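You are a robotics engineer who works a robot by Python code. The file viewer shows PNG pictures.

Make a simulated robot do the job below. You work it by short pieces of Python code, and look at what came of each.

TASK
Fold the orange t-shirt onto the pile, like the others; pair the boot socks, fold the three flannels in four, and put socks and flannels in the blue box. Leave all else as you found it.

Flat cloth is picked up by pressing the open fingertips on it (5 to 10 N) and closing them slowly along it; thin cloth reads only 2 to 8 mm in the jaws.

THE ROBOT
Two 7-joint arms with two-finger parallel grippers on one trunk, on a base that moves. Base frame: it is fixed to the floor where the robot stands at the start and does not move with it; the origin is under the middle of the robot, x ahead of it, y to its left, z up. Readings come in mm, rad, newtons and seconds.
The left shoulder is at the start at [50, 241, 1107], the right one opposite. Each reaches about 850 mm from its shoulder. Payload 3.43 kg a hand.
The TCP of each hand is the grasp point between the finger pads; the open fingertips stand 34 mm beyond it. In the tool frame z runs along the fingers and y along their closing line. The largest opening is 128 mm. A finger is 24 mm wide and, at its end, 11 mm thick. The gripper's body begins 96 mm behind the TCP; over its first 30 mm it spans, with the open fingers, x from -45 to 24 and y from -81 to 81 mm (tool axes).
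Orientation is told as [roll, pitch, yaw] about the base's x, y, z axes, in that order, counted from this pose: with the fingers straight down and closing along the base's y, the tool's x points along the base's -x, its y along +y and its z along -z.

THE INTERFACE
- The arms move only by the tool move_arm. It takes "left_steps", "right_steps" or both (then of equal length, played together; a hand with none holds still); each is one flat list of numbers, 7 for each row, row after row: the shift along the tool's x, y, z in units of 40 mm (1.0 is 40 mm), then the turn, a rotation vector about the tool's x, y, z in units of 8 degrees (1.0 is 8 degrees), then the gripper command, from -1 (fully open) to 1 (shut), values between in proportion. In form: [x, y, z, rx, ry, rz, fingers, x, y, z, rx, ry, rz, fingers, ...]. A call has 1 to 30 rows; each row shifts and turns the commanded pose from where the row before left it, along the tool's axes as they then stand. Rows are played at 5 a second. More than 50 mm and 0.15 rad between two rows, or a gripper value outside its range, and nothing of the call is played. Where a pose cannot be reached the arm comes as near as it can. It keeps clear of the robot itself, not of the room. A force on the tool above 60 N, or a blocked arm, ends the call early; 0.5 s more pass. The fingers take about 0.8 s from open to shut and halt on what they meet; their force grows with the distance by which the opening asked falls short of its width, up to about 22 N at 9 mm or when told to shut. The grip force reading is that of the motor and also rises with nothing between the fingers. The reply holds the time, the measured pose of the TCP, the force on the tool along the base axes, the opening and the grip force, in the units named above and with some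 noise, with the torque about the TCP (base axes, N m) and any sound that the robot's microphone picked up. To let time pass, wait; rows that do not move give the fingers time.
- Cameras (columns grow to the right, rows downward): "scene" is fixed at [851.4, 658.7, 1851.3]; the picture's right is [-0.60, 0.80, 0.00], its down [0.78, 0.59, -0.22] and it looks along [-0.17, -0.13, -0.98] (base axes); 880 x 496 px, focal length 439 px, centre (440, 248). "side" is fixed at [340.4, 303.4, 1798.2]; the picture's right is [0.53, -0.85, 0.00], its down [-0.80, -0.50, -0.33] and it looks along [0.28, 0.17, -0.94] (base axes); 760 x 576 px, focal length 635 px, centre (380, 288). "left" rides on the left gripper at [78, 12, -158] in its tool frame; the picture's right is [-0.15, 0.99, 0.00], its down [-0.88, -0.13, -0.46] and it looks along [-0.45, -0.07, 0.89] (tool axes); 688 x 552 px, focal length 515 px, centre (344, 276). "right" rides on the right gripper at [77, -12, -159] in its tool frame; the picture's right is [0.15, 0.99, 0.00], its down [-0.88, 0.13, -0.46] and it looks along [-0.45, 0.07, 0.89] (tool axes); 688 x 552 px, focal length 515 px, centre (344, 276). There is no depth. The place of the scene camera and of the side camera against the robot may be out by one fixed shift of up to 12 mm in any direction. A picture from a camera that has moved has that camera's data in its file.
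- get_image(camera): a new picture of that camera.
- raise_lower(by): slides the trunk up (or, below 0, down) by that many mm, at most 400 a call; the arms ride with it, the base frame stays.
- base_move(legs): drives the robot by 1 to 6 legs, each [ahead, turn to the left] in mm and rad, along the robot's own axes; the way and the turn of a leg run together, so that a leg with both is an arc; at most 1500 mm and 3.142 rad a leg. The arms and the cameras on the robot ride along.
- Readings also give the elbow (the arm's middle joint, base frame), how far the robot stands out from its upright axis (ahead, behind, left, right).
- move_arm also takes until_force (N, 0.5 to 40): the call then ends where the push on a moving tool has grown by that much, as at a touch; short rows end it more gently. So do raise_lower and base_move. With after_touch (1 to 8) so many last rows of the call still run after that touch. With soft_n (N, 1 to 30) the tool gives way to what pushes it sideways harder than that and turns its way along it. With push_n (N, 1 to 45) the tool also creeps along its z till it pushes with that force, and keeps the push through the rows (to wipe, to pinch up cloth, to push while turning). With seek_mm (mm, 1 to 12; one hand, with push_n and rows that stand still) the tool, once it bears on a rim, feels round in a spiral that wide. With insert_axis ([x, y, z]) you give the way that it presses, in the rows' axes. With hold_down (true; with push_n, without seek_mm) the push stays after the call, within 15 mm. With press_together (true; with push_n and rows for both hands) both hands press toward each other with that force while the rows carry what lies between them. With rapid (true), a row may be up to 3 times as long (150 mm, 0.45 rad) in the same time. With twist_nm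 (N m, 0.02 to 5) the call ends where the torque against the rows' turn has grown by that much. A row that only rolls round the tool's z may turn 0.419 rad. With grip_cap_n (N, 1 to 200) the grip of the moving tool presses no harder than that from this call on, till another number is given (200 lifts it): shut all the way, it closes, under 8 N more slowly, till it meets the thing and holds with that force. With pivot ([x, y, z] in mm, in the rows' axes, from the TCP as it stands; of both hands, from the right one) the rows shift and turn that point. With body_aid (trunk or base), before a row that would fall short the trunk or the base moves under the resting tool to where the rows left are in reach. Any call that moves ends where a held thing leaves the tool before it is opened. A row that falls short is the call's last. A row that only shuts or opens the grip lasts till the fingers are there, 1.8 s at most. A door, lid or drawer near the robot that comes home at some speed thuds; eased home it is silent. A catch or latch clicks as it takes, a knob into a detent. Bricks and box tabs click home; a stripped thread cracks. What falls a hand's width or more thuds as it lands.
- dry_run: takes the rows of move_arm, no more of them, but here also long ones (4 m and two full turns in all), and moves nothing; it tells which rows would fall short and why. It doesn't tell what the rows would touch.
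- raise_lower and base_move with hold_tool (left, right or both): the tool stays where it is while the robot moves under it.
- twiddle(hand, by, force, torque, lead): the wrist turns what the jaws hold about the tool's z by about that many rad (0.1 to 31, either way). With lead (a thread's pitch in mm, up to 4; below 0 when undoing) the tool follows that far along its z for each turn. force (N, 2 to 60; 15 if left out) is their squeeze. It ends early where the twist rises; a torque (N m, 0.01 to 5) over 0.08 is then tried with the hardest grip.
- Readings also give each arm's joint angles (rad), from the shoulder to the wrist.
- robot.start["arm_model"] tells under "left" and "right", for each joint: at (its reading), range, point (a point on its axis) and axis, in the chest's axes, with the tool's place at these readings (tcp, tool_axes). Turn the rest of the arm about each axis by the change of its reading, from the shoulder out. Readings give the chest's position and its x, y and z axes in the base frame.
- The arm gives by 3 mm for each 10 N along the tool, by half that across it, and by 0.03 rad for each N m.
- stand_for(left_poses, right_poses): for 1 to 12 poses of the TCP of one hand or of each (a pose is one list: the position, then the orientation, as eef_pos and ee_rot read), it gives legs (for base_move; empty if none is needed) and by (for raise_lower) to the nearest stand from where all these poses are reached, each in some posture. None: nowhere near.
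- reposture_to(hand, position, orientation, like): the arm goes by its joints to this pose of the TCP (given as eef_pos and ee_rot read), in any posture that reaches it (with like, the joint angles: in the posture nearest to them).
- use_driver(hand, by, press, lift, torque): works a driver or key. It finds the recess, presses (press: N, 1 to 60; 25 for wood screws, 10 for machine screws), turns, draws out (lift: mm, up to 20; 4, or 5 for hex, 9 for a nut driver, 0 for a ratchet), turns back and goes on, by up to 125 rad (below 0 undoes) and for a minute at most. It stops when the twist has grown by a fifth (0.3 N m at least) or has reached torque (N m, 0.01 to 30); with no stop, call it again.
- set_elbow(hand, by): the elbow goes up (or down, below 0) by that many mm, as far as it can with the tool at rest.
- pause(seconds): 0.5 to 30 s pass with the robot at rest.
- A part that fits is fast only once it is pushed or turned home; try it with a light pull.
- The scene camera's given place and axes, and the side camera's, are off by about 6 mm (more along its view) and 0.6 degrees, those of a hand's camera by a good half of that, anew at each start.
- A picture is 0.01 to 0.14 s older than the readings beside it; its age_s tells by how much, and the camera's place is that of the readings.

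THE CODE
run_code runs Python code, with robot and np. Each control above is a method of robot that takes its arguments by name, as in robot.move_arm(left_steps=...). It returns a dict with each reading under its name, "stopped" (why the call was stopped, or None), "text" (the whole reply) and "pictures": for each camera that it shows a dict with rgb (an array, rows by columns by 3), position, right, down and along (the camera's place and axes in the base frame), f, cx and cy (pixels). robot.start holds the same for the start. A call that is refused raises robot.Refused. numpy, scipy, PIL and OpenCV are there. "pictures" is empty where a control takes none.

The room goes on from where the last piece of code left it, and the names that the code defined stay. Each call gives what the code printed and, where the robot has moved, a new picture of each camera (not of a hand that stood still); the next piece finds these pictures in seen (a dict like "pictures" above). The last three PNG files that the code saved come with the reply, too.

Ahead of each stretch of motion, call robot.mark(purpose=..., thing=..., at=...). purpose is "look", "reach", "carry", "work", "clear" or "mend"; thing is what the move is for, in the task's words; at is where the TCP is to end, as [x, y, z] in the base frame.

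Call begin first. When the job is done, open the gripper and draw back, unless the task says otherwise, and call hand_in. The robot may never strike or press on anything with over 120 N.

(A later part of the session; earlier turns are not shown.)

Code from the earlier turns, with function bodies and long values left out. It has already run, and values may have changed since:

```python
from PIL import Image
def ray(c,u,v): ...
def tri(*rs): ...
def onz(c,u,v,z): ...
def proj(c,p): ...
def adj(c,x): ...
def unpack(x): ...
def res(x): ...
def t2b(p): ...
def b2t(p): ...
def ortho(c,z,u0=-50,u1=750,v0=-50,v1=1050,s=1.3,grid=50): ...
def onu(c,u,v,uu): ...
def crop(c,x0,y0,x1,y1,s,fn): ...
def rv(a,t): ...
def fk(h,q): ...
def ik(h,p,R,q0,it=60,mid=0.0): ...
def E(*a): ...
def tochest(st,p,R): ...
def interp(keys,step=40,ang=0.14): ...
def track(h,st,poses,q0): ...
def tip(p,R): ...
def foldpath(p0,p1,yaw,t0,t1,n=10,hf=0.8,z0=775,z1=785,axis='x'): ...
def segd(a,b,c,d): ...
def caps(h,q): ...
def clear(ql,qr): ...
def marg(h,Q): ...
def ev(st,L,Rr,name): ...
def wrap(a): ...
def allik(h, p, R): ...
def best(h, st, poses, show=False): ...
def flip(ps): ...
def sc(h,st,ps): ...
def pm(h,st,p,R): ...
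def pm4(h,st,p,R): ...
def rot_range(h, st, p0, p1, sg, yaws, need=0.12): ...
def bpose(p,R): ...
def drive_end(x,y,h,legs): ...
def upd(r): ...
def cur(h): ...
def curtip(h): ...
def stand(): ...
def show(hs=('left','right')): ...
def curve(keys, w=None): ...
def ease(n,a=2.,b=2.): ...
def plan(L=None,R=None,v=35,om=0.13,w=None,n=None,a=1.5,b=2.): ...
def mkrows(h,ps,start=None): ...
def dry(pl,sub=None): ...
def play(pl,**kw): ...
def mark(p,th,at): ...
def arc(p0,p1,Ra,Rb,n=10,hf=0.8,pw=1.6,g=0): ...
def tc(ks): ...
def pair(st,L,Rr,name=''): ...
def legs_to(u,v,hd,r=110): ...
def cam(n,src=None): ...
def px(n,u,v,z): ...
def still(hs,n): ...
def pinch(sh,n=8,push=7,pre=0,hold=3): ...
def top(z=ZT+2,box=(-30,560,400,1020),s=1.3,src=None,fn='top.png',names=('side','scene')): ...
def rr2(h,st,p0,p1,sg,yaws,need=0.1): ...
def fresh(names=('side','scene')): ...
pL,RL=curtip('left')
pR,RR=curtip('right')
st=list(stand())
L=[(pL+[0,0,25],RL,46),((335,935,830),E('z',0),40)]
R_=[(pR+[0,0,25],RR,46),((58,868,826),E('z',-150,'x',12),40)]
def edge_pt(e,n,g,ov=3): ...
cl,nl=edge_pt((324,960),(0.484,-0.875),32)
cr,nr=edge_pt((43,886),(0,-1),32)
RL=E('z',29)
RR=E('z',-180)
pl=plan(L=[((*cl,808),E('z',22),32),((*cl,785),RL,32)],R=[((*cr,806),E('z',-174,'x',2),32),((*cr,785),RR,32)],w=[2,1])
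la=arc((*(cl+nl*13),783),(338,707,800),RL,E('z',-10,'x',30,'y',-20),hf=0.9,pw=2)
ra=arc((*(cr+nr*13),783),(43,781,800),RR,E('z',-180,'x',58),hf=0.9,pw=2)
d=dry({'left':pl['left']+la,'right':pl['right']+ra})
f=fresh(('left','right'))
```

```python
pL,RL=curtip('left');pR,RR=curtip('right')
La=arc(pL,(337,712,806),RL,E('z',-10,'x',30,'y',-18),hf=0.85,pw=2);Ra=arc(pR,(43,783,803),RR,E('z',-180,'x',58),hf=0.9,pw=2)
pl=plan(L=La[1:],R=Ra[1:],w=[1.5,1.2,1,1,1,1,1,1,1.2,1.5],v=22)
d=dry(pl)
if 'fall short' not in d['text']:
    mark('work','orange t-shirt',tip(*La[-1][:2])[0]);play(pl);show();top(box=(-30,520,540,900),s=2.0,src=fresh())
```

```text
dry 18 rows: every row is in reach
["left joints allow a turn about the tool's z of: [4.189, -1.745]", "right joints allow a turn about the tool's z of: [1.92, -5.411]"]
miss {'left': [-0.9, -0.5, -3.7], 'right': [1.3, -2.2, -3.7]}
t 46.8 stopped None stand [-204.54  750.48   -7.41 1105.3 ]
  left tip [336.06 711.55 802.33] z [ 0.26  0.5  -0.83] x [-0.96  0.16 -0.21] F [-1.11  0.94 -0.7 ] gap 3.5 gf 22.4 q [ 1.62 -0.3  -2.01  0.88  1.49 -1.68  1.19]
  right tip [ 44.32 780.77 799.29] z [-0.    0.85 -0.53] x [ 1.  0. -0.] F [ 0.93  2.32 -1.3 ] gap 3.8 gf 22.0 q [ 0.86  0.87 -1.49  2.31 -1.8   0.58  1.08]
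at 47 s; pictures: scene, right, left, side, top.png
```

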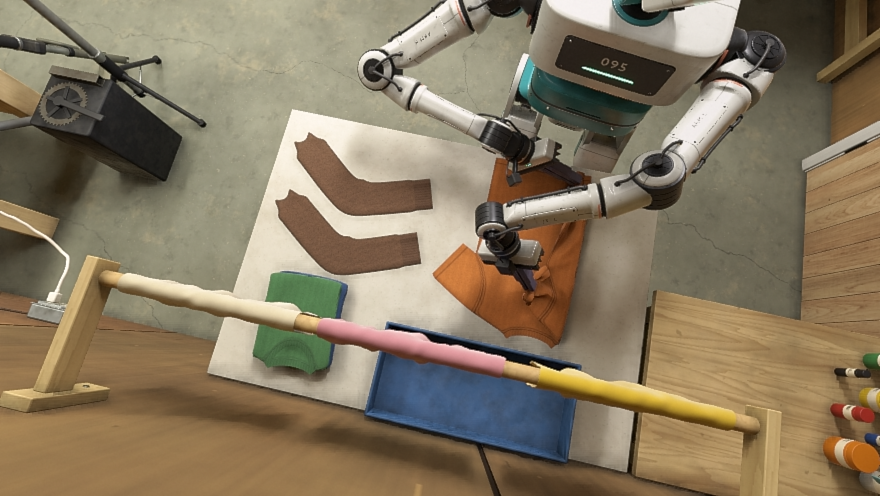

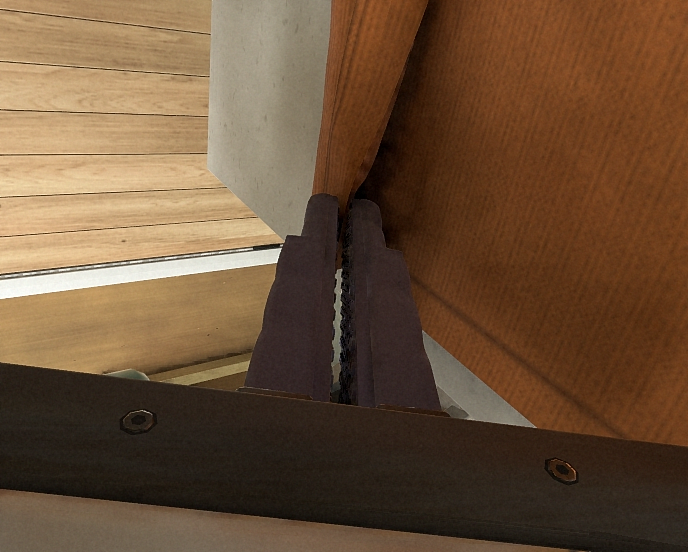

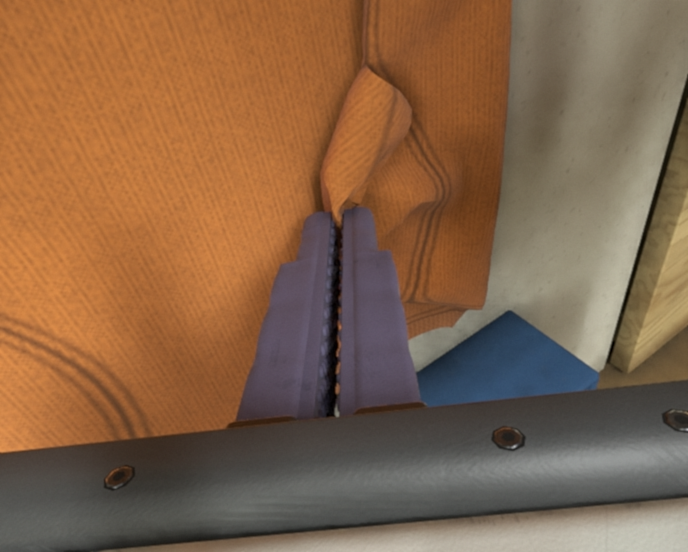

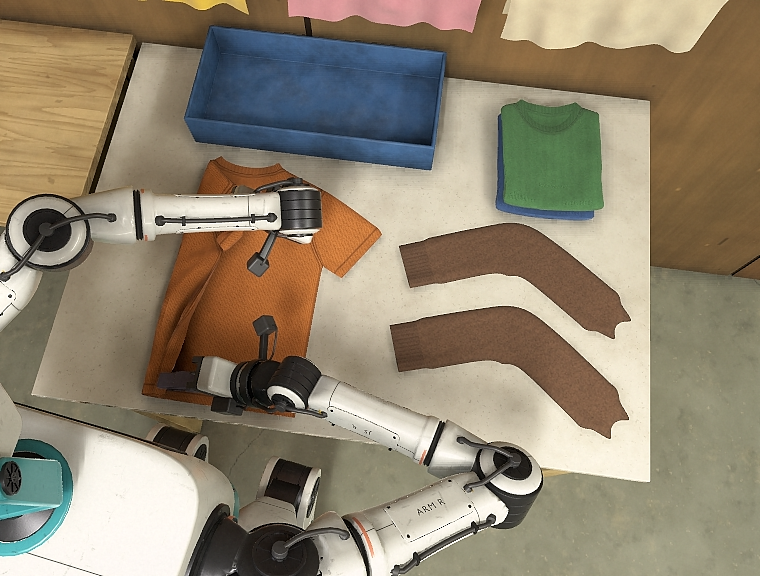

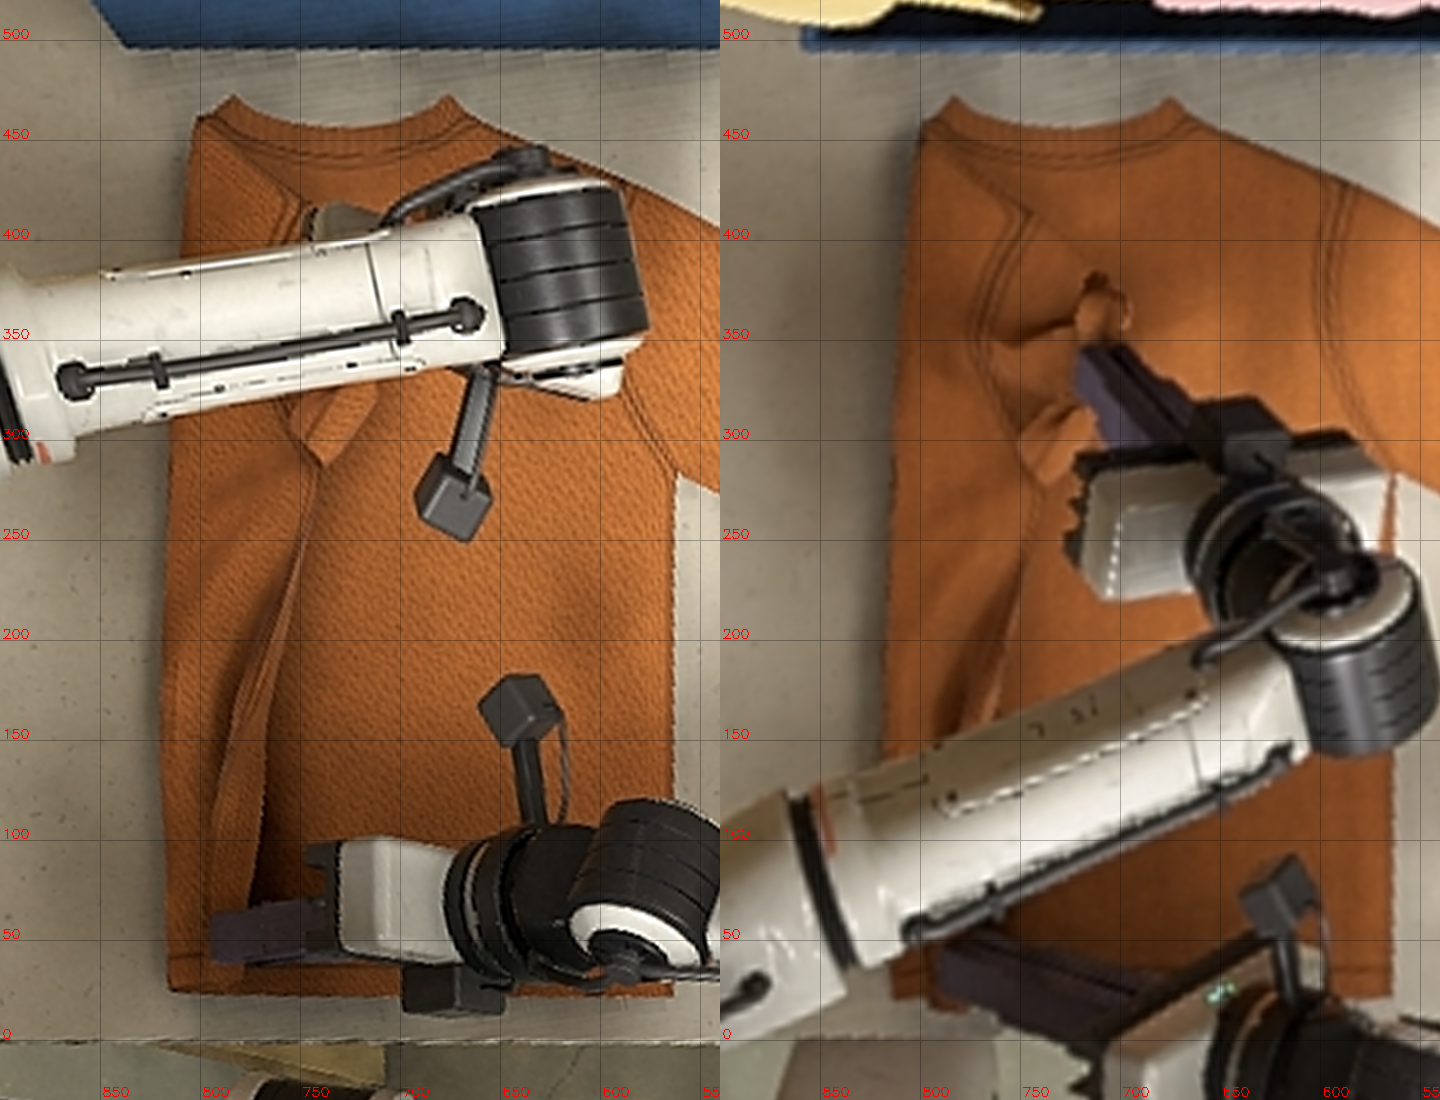

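```python
def rel_keys(h,g,away,pre=(0,0,0)):
    p,R=curtip(h);y=R[:,1]*(1 if R[2,1]>0 else -1);p1=p+np.array(pre,float);p2=p1+y*(g/2-2)
    return [(p1,R,0),(p2,R,g),(p2,R,g),(p2+np.array(away,float)*[.7,.7,.15],R,g),(p2+np.array(away,float),R,g)]
L=rel_keys('left',40,(-8,-50,40),pre=(0,12,4));R_=rel_keys('right',36,(0,-60,30),pre=(0,2,0))
pl=plan(L=L,R=R_,w=[2,3,2,3,2],n=13,a=1,b=1)
d=dry(pl)
```

```text
dry 13 rows: left hand would fall short: row 12 (row 12: the arm would meet the robot's body; short by 10.0 mm and 0.0 rad; no clear posture reaches the last pose from here; it does with the base 100.0 mm ahead and 0.0 to the left; it does with the tool turned by [-0.244, -0.07, -0.052] rad about the base axes; with body_aid the robot looks for a place from which the rows are in reach)
at 51 s; pictures: scene, side
```

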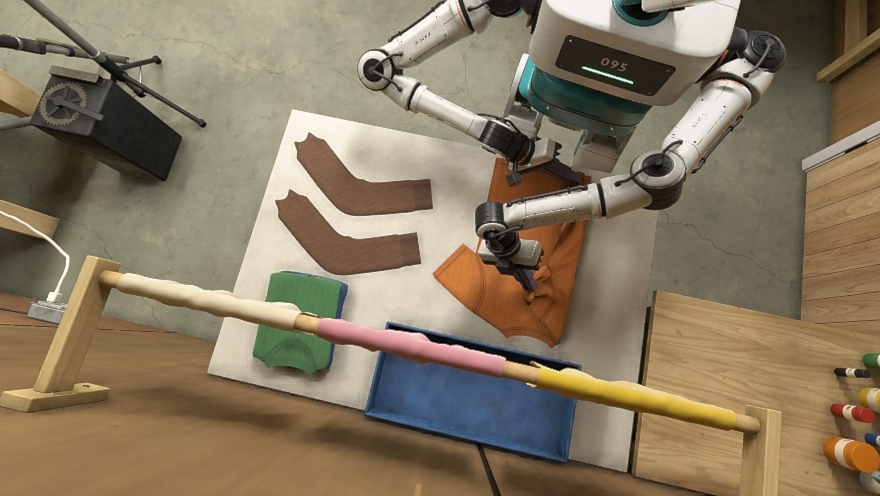

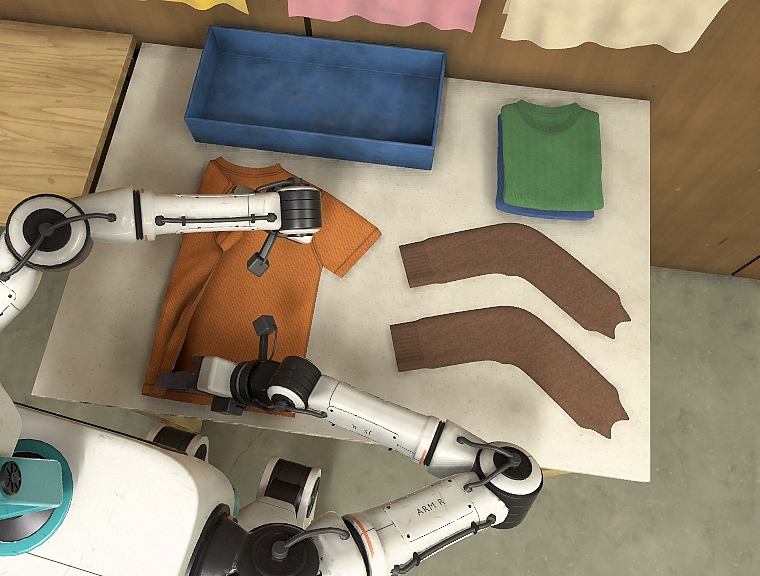

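```python
L[3]=(L[3][0],E('z',-10,'x',20,'y',-18),40);L[4]=(L[4][0],E('z',-10,'x',13,'y',-18),40)
pl=plan(L=L,R=R_,w=[2,3,2,3,2],n=13,a=1,b=1)
d=dry(pl)
if 'fall short' not in d['text']:
    mark('clear','orange t-shirt',tip(*L[-1][:2])[0]);play(pl);show();top(box=(-30,520,440,900),s=1.7,src=fresh())
```

```text
dry 13 rows: every row is in reach
["left joints allow a turn about the tool's z of: [4.189, -1.745]", "right joints allow a turn about the tool's z of: [2.094, -3.84]"]
miss {'left': [-0.3, -0.3, 0.7], 'right': [-0.6, 0.4, 0.7]}
t 56.9 stopped None stand [-204.54  750.48   -7.41 1106.5 ]
  left tip [328.14 688.6  856.39] z [ 0.3   0.22 -0.93] x [-0.95  0.17 -0.27] F [-0.15 -0.59 -0.6 ] gap 39.8 gf 0.0 q [ 1.75 -0.05 -1.82  1.27  1.49 -1.56  1.29]
  right tip [ 43.73 731.69 843.53] z [-0.    0.85 -0.53] x [ 1.  0. -0.] F [ 2.87  2.   -2.4 ] gap 35.8 gf 0.0 q [ 0.94  1.07 -1.41  2.41 -1.5   0.63  0.89]
at 57 s; pictures: scene, right, left, side, top.png
```

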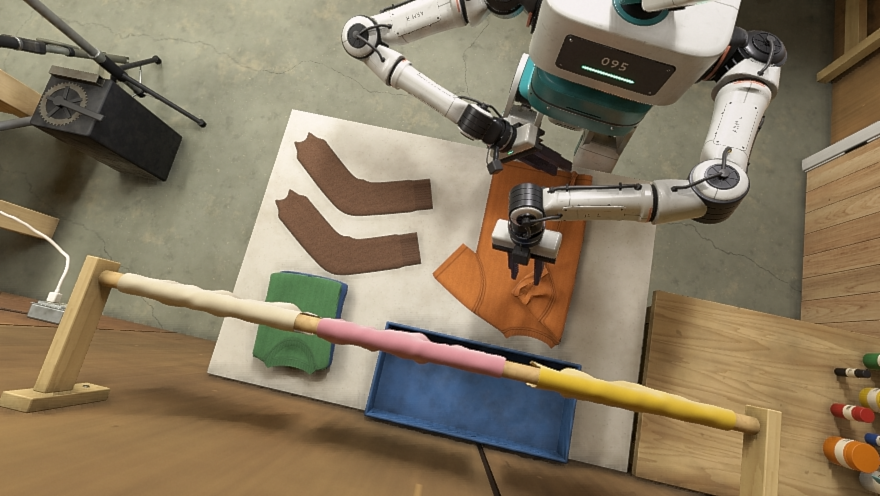

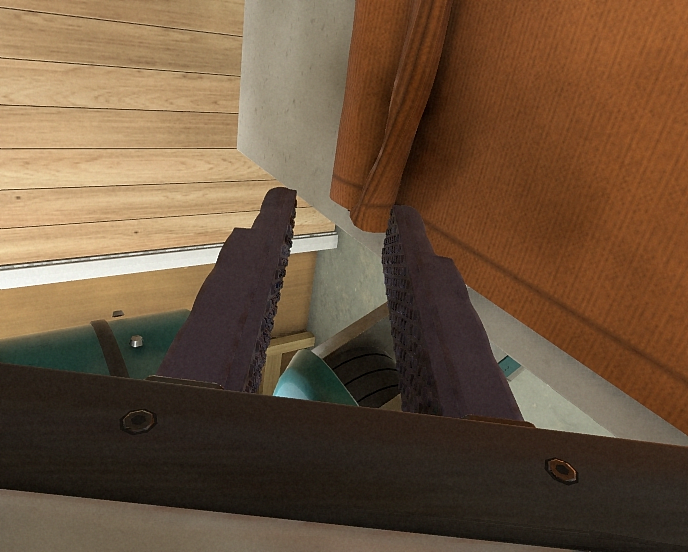

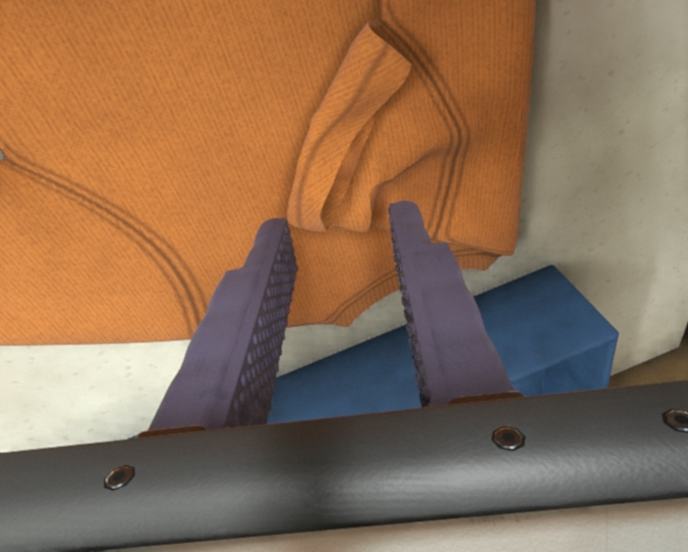

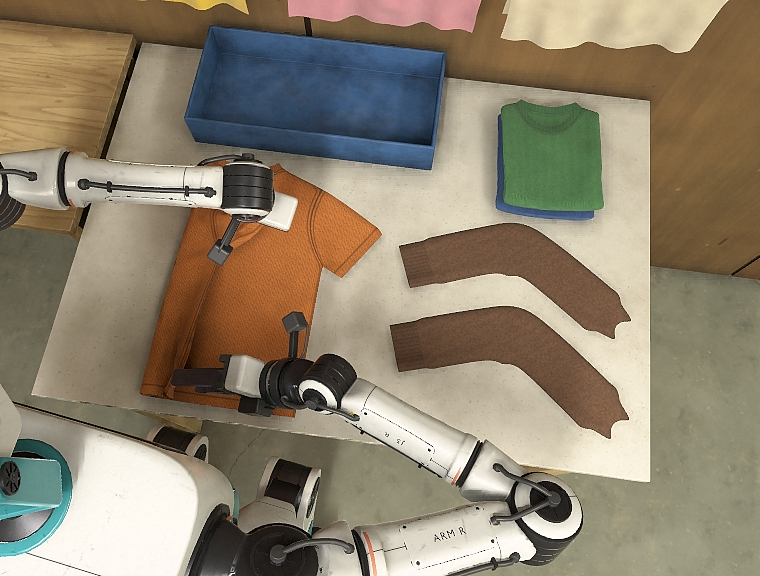

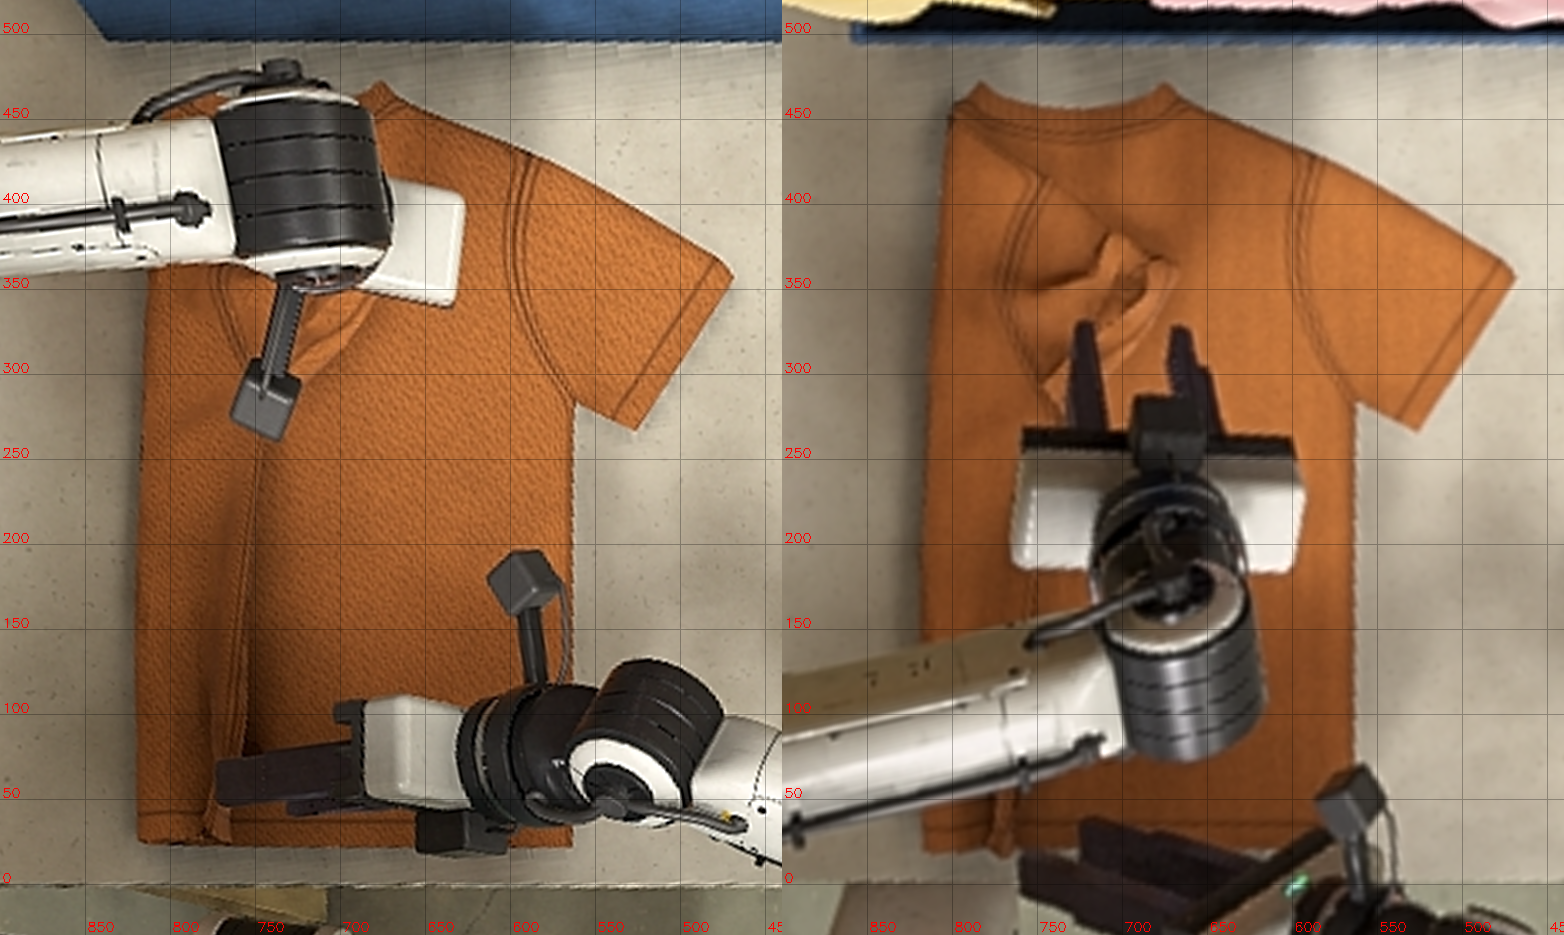

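```python
for nm,a in dict(free1=(410,68),free2=(325,230),fold1=(370,22),fold2=(290,220),wr1=(450,148),wr2=(372,225)).items(): print(nm,px('left',*a,790))
crop(seen['left'],240,0,560,280,3.2,'a.png');crop(seen['right'],280,0,520,280,3.2,'b.png')
```

```text
free1 [305.38 749.56 790.  ]
free2 [376.14 686.55 790.  ]
fold1 [279.28 734.8  790.  ]
fold2 [361.02 670.55 790.  ]
wr1 [355.85 765.06 790.  ]
wr2 [385.44 713.02 790.  ]
at 57 s; pictures: a.png, b.png
```

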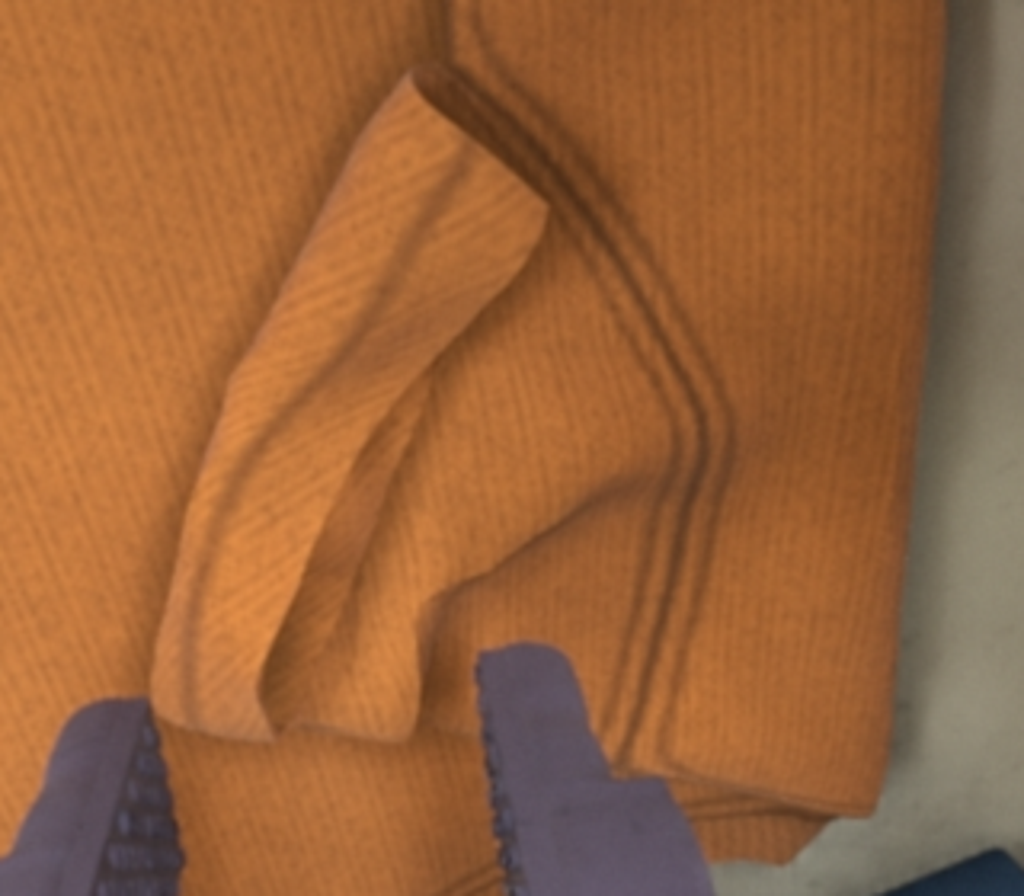

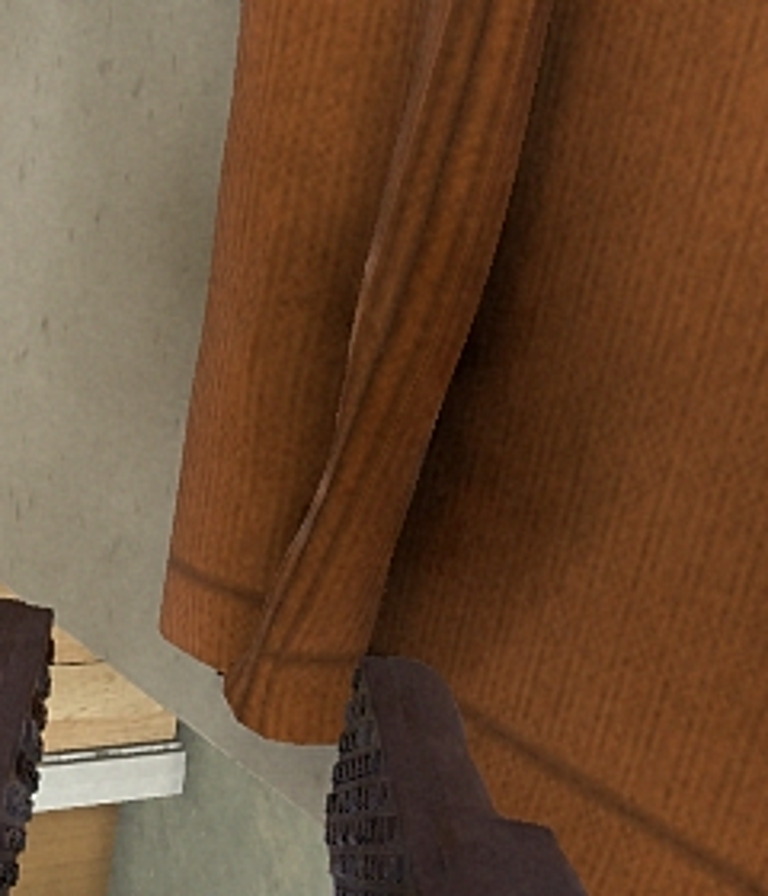

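```python
RLc=E('z',57);RRc=E('z',-90,'x',30)
L=[((352,738,822),E('z',50,'x',2,'y',-2),45),((354,739,787),RLc,45),((302,662,786.5),RLc,45),((296,652,815),RLc,45)]
R_=[((72,798,830),E('z',-100,'x',33),62),((72,798,793),RRc,62),((72,735,792),RRc,62),((72,720,820),RRc,62)]
p1=plan(L=L[:2],R=R_[:2],w=[4,1.2],om=0.145)
def seg(h,k0,k1,n):
    f=curve([k0,k1]);return [f(s) for s in np.arange(1,n+1)/n]
pl={'left':p1['left']+seg('left',L[1],L[2],8)+seg('left',L[2],L[3],2),'right':p1['right']+seg('right',R_[1],R_[2],8)+seg('right',R_[2],R_[3],2)}
d=dry(pl)
if 'fall short' not in d['text']:
    mark('mend','orange t-shirt',tip(*L[-1][:2])[0]);play(pl);show();top(box=(-30,520,440,900),s=1.7,src=fresh())
```

```text
dry 25 rows: every row is in reach
["left joints allow a turn about the tool's z of: [5.236, -0.698]", "right joints allow a turn about the tool's z of: [3.142, -2.967]"]
miss {'left': [0.9, 0.4, -0.1], 'right': [0.9, -0.8, -0.9]}
t 62.4 stopped None stand [-204.54  750.48   -7.41 1104.9 ]
  left tip [296.89 652.41 814.9 ] z [ 0.  0. -1.] x [-0.54 -0.84 -0.  ] F [ 0.16 -0.62  0.6 ] gap 44.7 gf 0.1 q [ 1.61  0.   -1.71  1.14  1.66 -1.46  2.26]
  right tip [ 72.92 719.22 819.11] z [ 0.    0.5  -0.86] x [0.   0.86 0.5 ] F [ 0.93  2.32 -1.6 ] gap 62.4 gf 0.0 q [ 1.37  0.74 -1.58  2.36 -1.73  1.04 -0.09]
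at 62 s; pictures: scene, right, left, side, top.png
```

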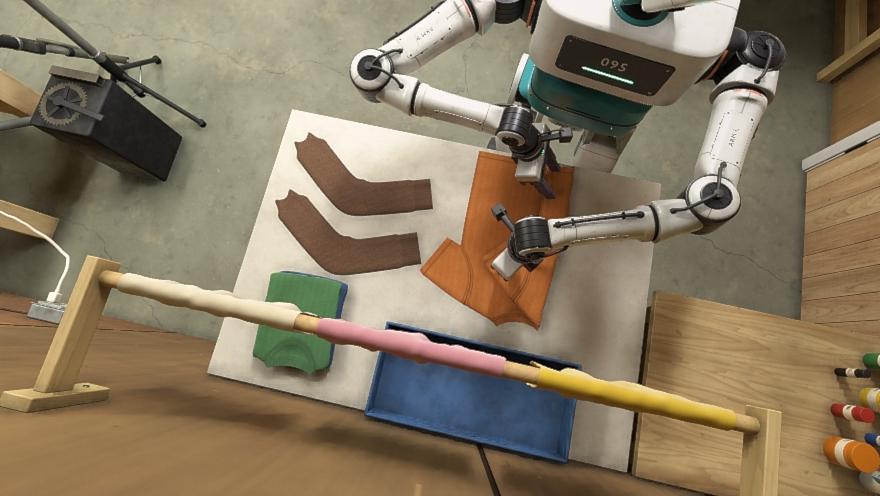

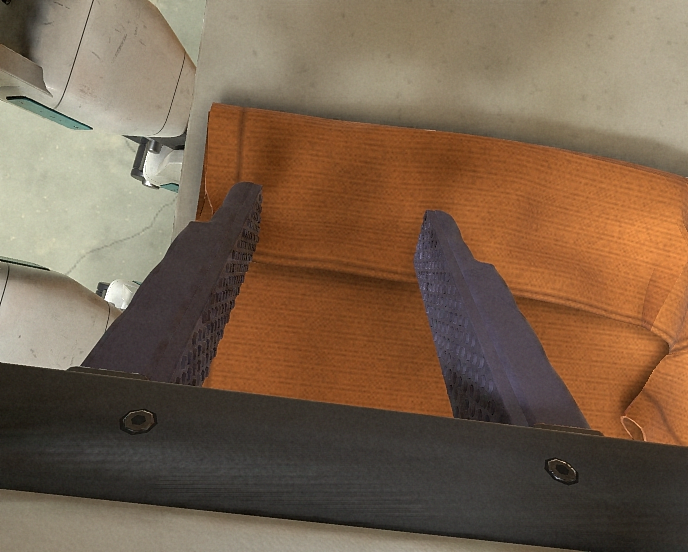

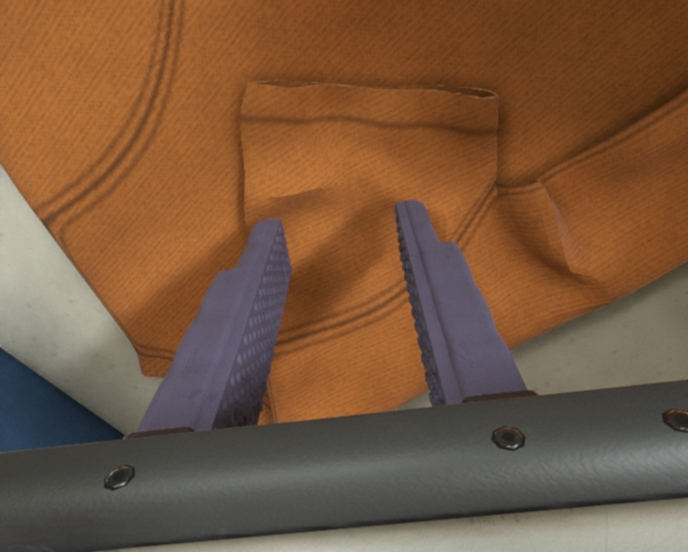

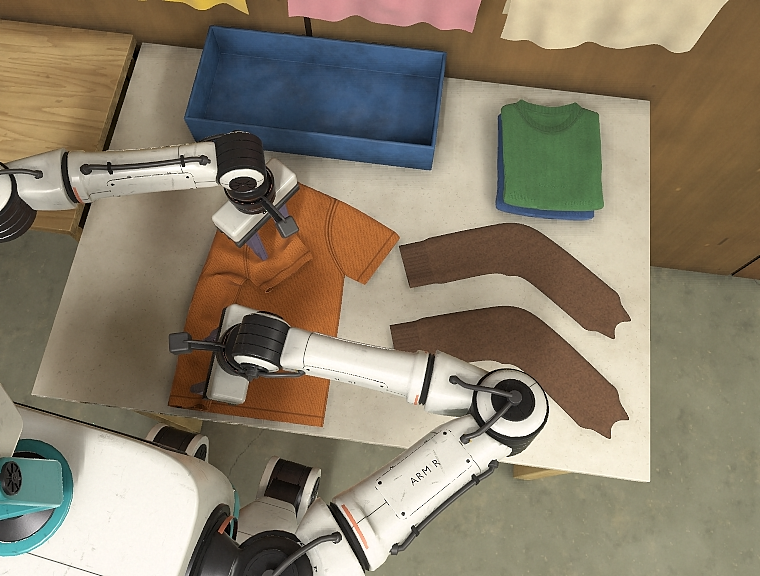

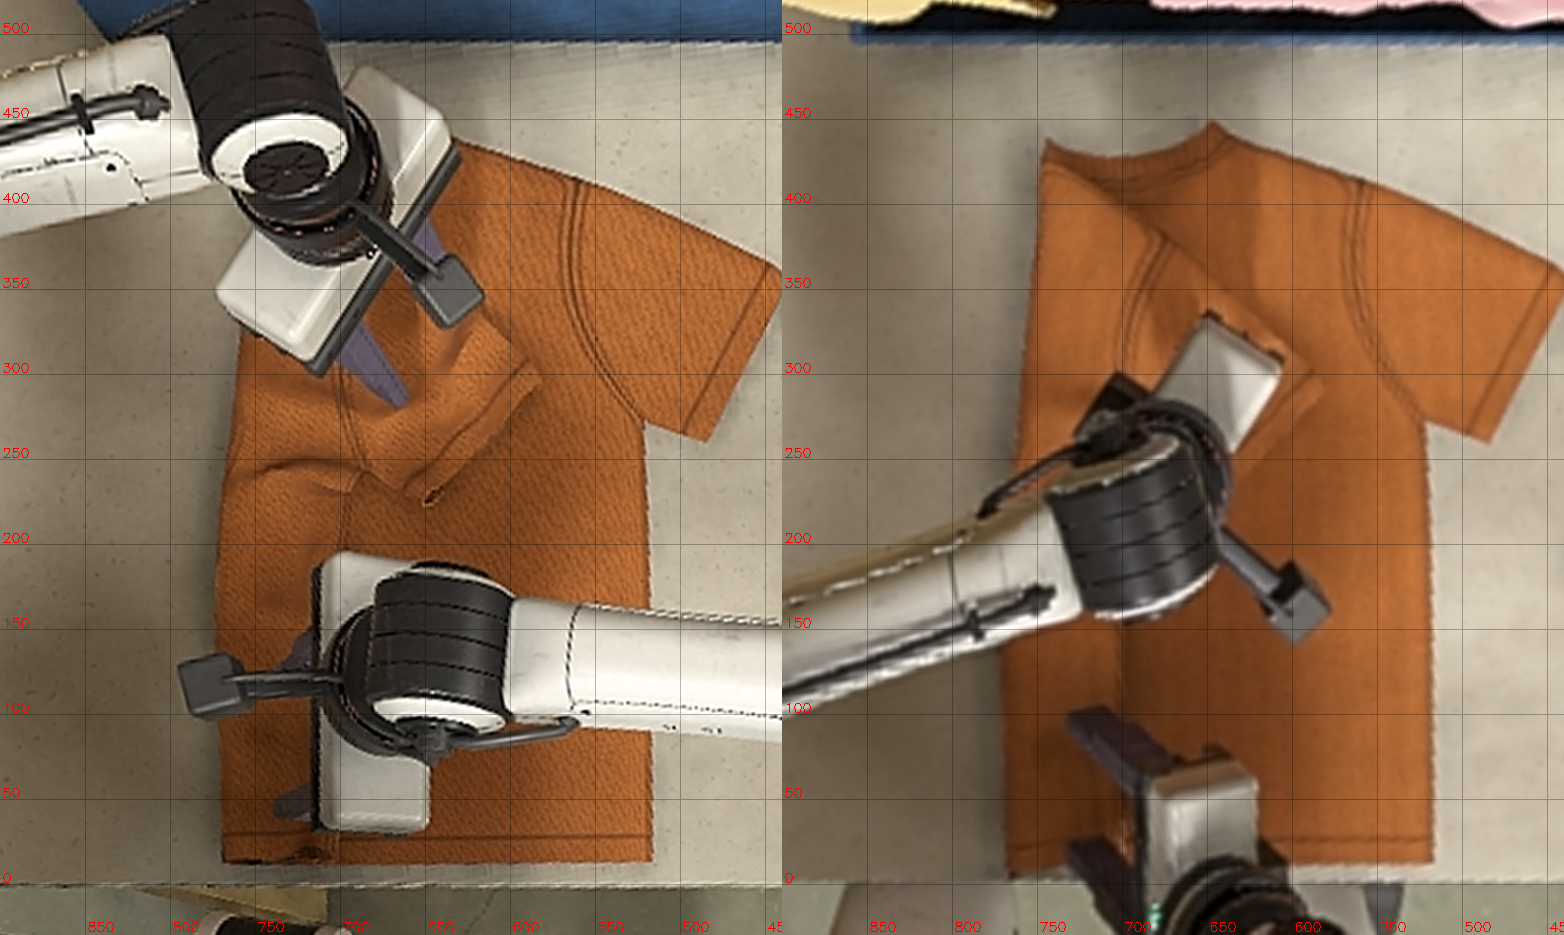

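```python
crop(seen['side'],190,220,350,320,7,'a.png');crop(seen['left'],200,40,620,320,3,'b.png');crop(seen['right'],540,240,688,450,4,'c.png')
```

```text
at 62 s; pictures: a.png, b.png, c.png
```

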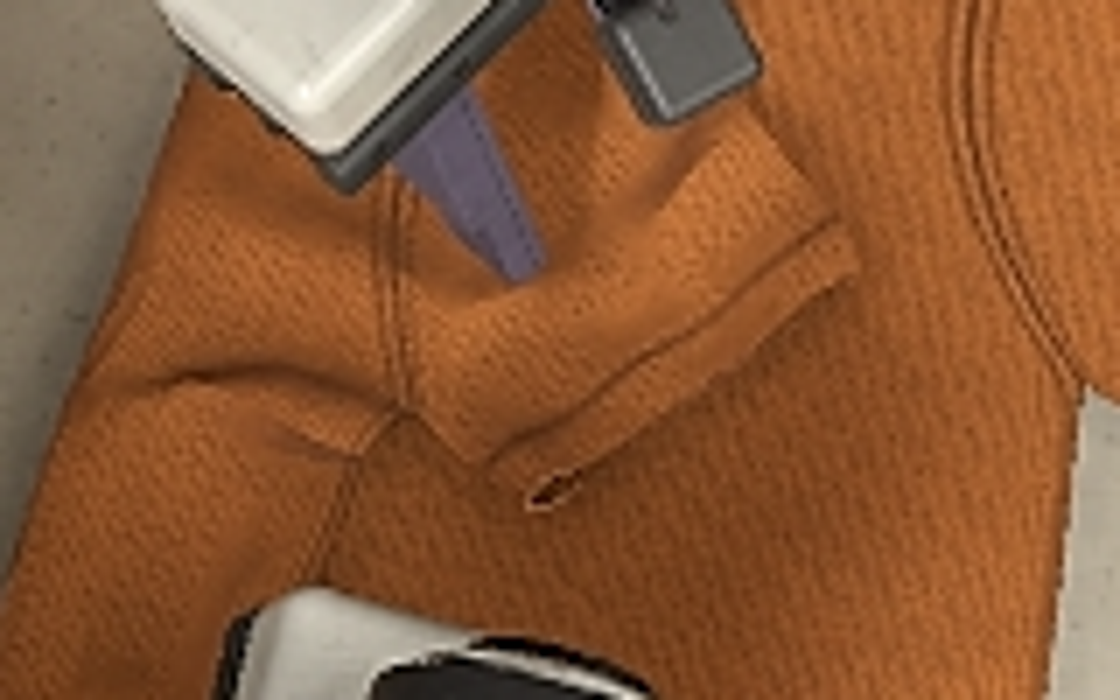

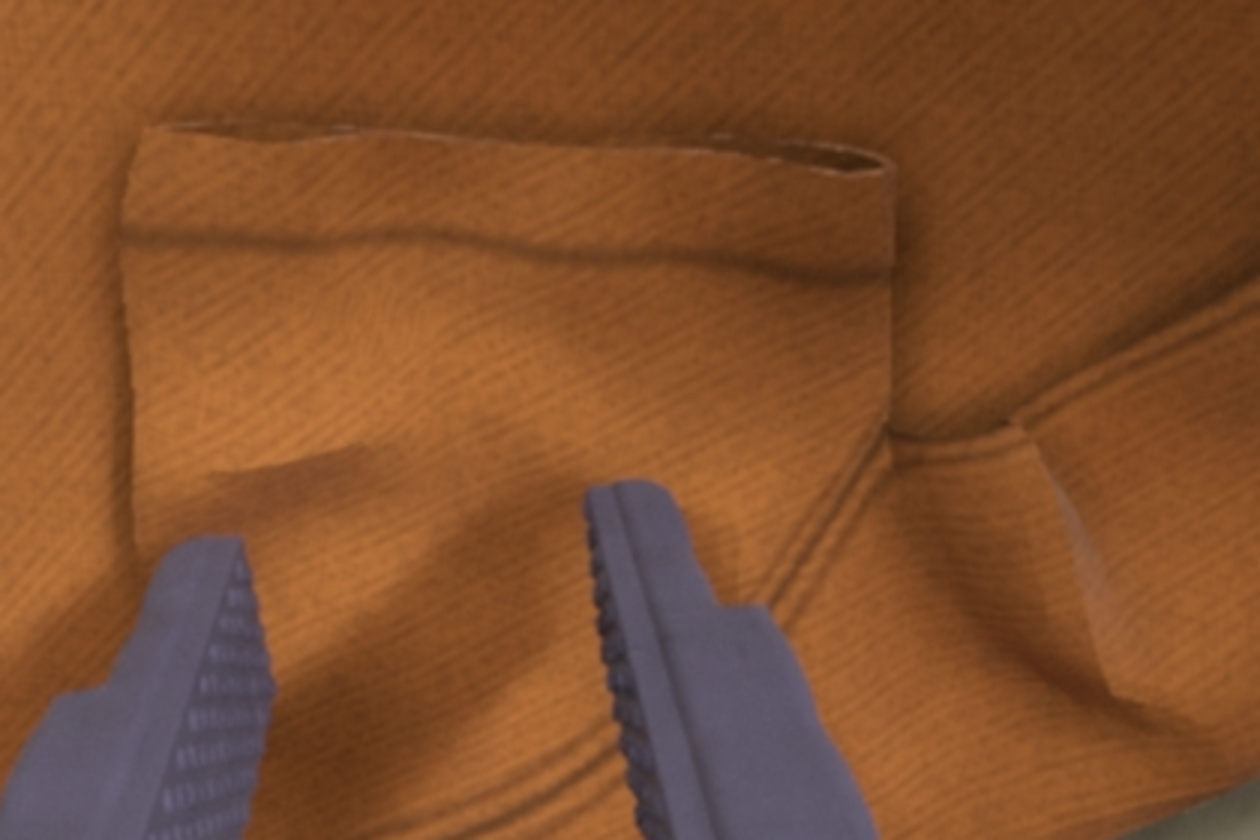

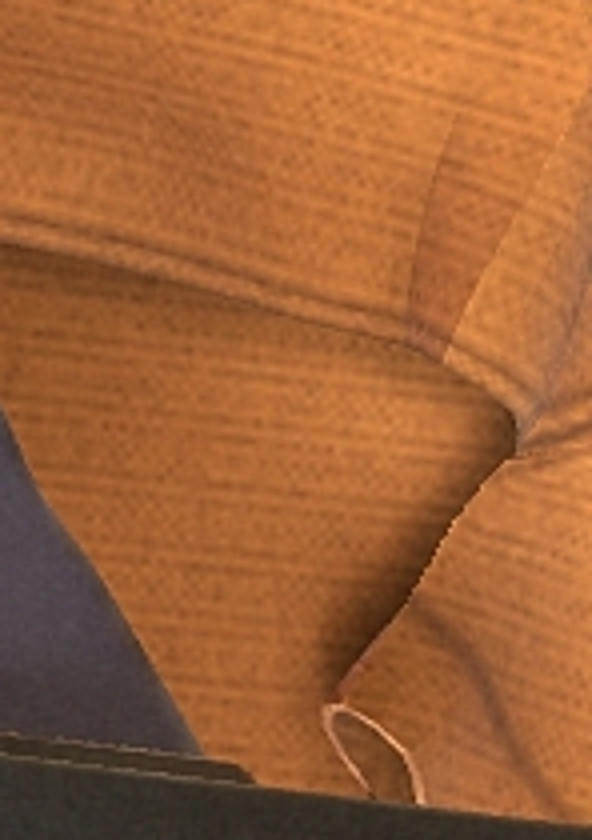

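```python
def tr(*a):
    p,e=tri(*[ray(cam(n),u,v) for n,u,v in a]);return b2t(p),e
print('tip',tr(('left',248.3,82.3),('side',312.6,258.6)))
print('low',tr(('left',497.7,96),('side',265.7,292.1)),tr(('left',497.7,96),('right',622,416.5)))
print('pit',tr(('left',497,183),('right',668.5,353)),'wrinkle',tr(('left',540,181),('right',651,329.5)))
for z in(785,790): print(px('left',248.3,82.3,z),px('left',497.7,96,z),px('left',143,375,z-6))
```

```text
tip (array([296.9 , 584.86, 770.75]), [2.5, 2.5])
low (array([219.59, 650.67, 796.16]), [3.7, 3.7]) (array([217.98, 655.75, 786.48]), [1.8, 1.8])
pit (array([238.82, 687.63, 785.31]), [0.9, 0.9]) wrinkle (array([224.78, 697.28, 790.63]), [0.3, 0.3])
[291.9  586.85 785.  ] [218.63 657.79 785.  ] [447.46 654.84 779.  ]
[290.84 586.98 790.  ] [219.23 656.32 790.  ] [443.   653.48 784.  ]
at 62 s; pictures: none, as the robot has not moved
```

```python
for hd in(-7.4,-12,-17,-22,-27):
    st=(-204,750,hd,1107);print(hd)
    a=arc((285,625,786),(325,660,800),E('z',-44),E('z',-30,'x',20,'y',-15));print('  relay',max(sc('left',st,tc(a))),max(sc('left',st,tc([((320,845,895),E('z',-10))]))))
    for ln in(0,15,25):
        print('  Rf lean',ln,[max(sc('left',st,tc(arc((335,490,783),(335,715,805),E('y',-ln,'z',-28),E('z',10,'x',-t,'y',-10))))) for t in(45,65)],end='')
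    print('\n  Rf hem',[sc('right',st,tc(arc((35,548,783),(35,635,803),E('z',-180),E('z',-180,'x',-t))))[1::2] for t in(15,30,45)])
    print('  Hf',[[max(sc(h,st,tc([((420,v,810),E('z',-90,'y',-l))]))) for l in(0,15,30)] for h,v in(('left',755),('right',630))],[max(sc(h,st,tc([((45,v,783),E('z',-90))]))) for h,v in(('left',755),('right',630))])
```

```text
-7.4
  relay 0.15 0.59
  Rf lean 0 [-9, -9]  Rf lean 15 [-9, -9]  Rf lean 25 [0.07, 0.07]
  Rf hem [[0.01, 0.01], [0.01, 0.01], [0.01, 0.01]]
  Hf [[0.46, 0.67, 0.75], [-9, 0.55, 0.71]] [0.22, 0.15]
-12
  relay 0.28 0.56
  Rf lean 0 [-9, -9]  Rf lean 15 [0.05, 0.05]  Rf lean 25 [0.21, 0.21]
  Rf hem [[0.08, 0.08], [0.08, 0.08], [0.06, 0.06]]
  Hf [[0.61, 0.71, 0.74], [-9, 0.39, 0.58]] [0.16, 0.21]
-17
  relay 0.38 0.55
  Rf lean 0 [-9, -9]  Rf lean 15 [0.23, 0.22]  Rf lean 25 [0.34, 0.34]
  Rf hem [[0.16, 0.16], [0.16, 0.16], [0.02, 0.02]]
  Hf [[0.61, 0.7, 0.72], [-9, 0.21, 0.44]] [0.1, 0.28]
-22
  relay 0.47 0.51
  Rf lean 0 [-9, -9]  Rf lean 15 [0.38, 0.38]  Rf lean 25 [0.48, 0.48]
  Rf hem [[0.23, 0.23], [0.16, 0.16], [-0.04, -0.04]]
  Hf [[0.63, 0.69, 0.7], [-9, -9, 0.3]] [0.03, 0.35]
-27
  relay 0.46 0.49
  Rf lean 0 [0.29, 0.29]  Rf lean 15 [0.53, 0.53]  Rf lean 25 [0.52, 0.55]
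  Rf hem [[0.31, 0.31], [0.1, 0.1], [-0.09, -0.09]]
  Hf [[0.64, 0.69, 0.62], [-9, -9, 0.16]] [-0.04, 0.42]
at 62 s; pictures: none, as the robot has not moved
```

```python
cl,nl=edge_pt((268,609),(0.697,0.717),34,ov=-3);RL=E('z',-44)
mark('mend','orange t-shirt',tip((*cl,786),RL)[0])
r=upd(robot.base_move(legs=[[0,float(np.radians(-11.5))]]));show()
pl=plan(L=[((*cl,812),E('z',-38),34),((*cl,786.6),RL,34)],R=[((45,560,832),E('z',-170,'x',5),32),((35,538,825),E('z',-180),32)],w=[4,1.3],om=0.145)
d=dry(pl)
if 'fall short' not in d['text']: play(pl);play(still(['left'],2));show()
```

```text
t 63.6 stopped None stand [-201.99  757.89  -18.81 1104.9 ]
  left tip [266.44 556.01 814.7 ] z [ 0.  0. -1.] x [-0.7  -0.72 -0.  ] F [0.58 0.07 1.2 ] gap 44.7 gf 0.0 q [ 1.61  0.   -1.71  1.14  1.66 -1.46  2.26]
  right tip [ 60.19 666.26 819.11] z [ 0.1   0.49 -0.86] x [0.18 0.85 0.5 ] F [ 1.35  3.01 -0.8 ] gap 62.4 gf 0.0 q [ 1.37  0.74 -1.58  2.36 -1.73  1.04 -0.09]
dry 16 rows: every row is in reach
["left joints allow a turn about the tool's z of: [3.665, -2.269]", "right joints allow a turn about the tool's z of: [1.571, -4.189]"]
miss {'left': [-0.3, -0.0, 0.3], 'right': [-0.1, -0.6, -0.2]}
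["left joints allow a turn about the tool's z of: [3.665, -2.269]"]
miss {'left': [-0.1, 0.0, 0.0]}
t 67.7 stopped None stand [-202.03  757.8   -18.81 1105.1 ]
  left tip [277.38 619.03 786.9 ] z [-0.  0. -1.] x [-0.72  0.69  0.  ] F [-0.28 -0.86  1.2 ] gap 34.7 gf 0.1 q [ 1.57  0.21 -1.72  1.36  1.6  -1.42  0.71]
  right tip [ 34.94 537.5  824.7 ] z [-0. -0. -1.] x [ 1.  0. -0.] F [ 1.64  0.47 -1.4 ] gap 33.5 gf 0.1 q [ 1.57  0.72 -1.61  2.37 -1.6   1.54  1.31]
at 68 s; pictures: scene, right, left, side
```

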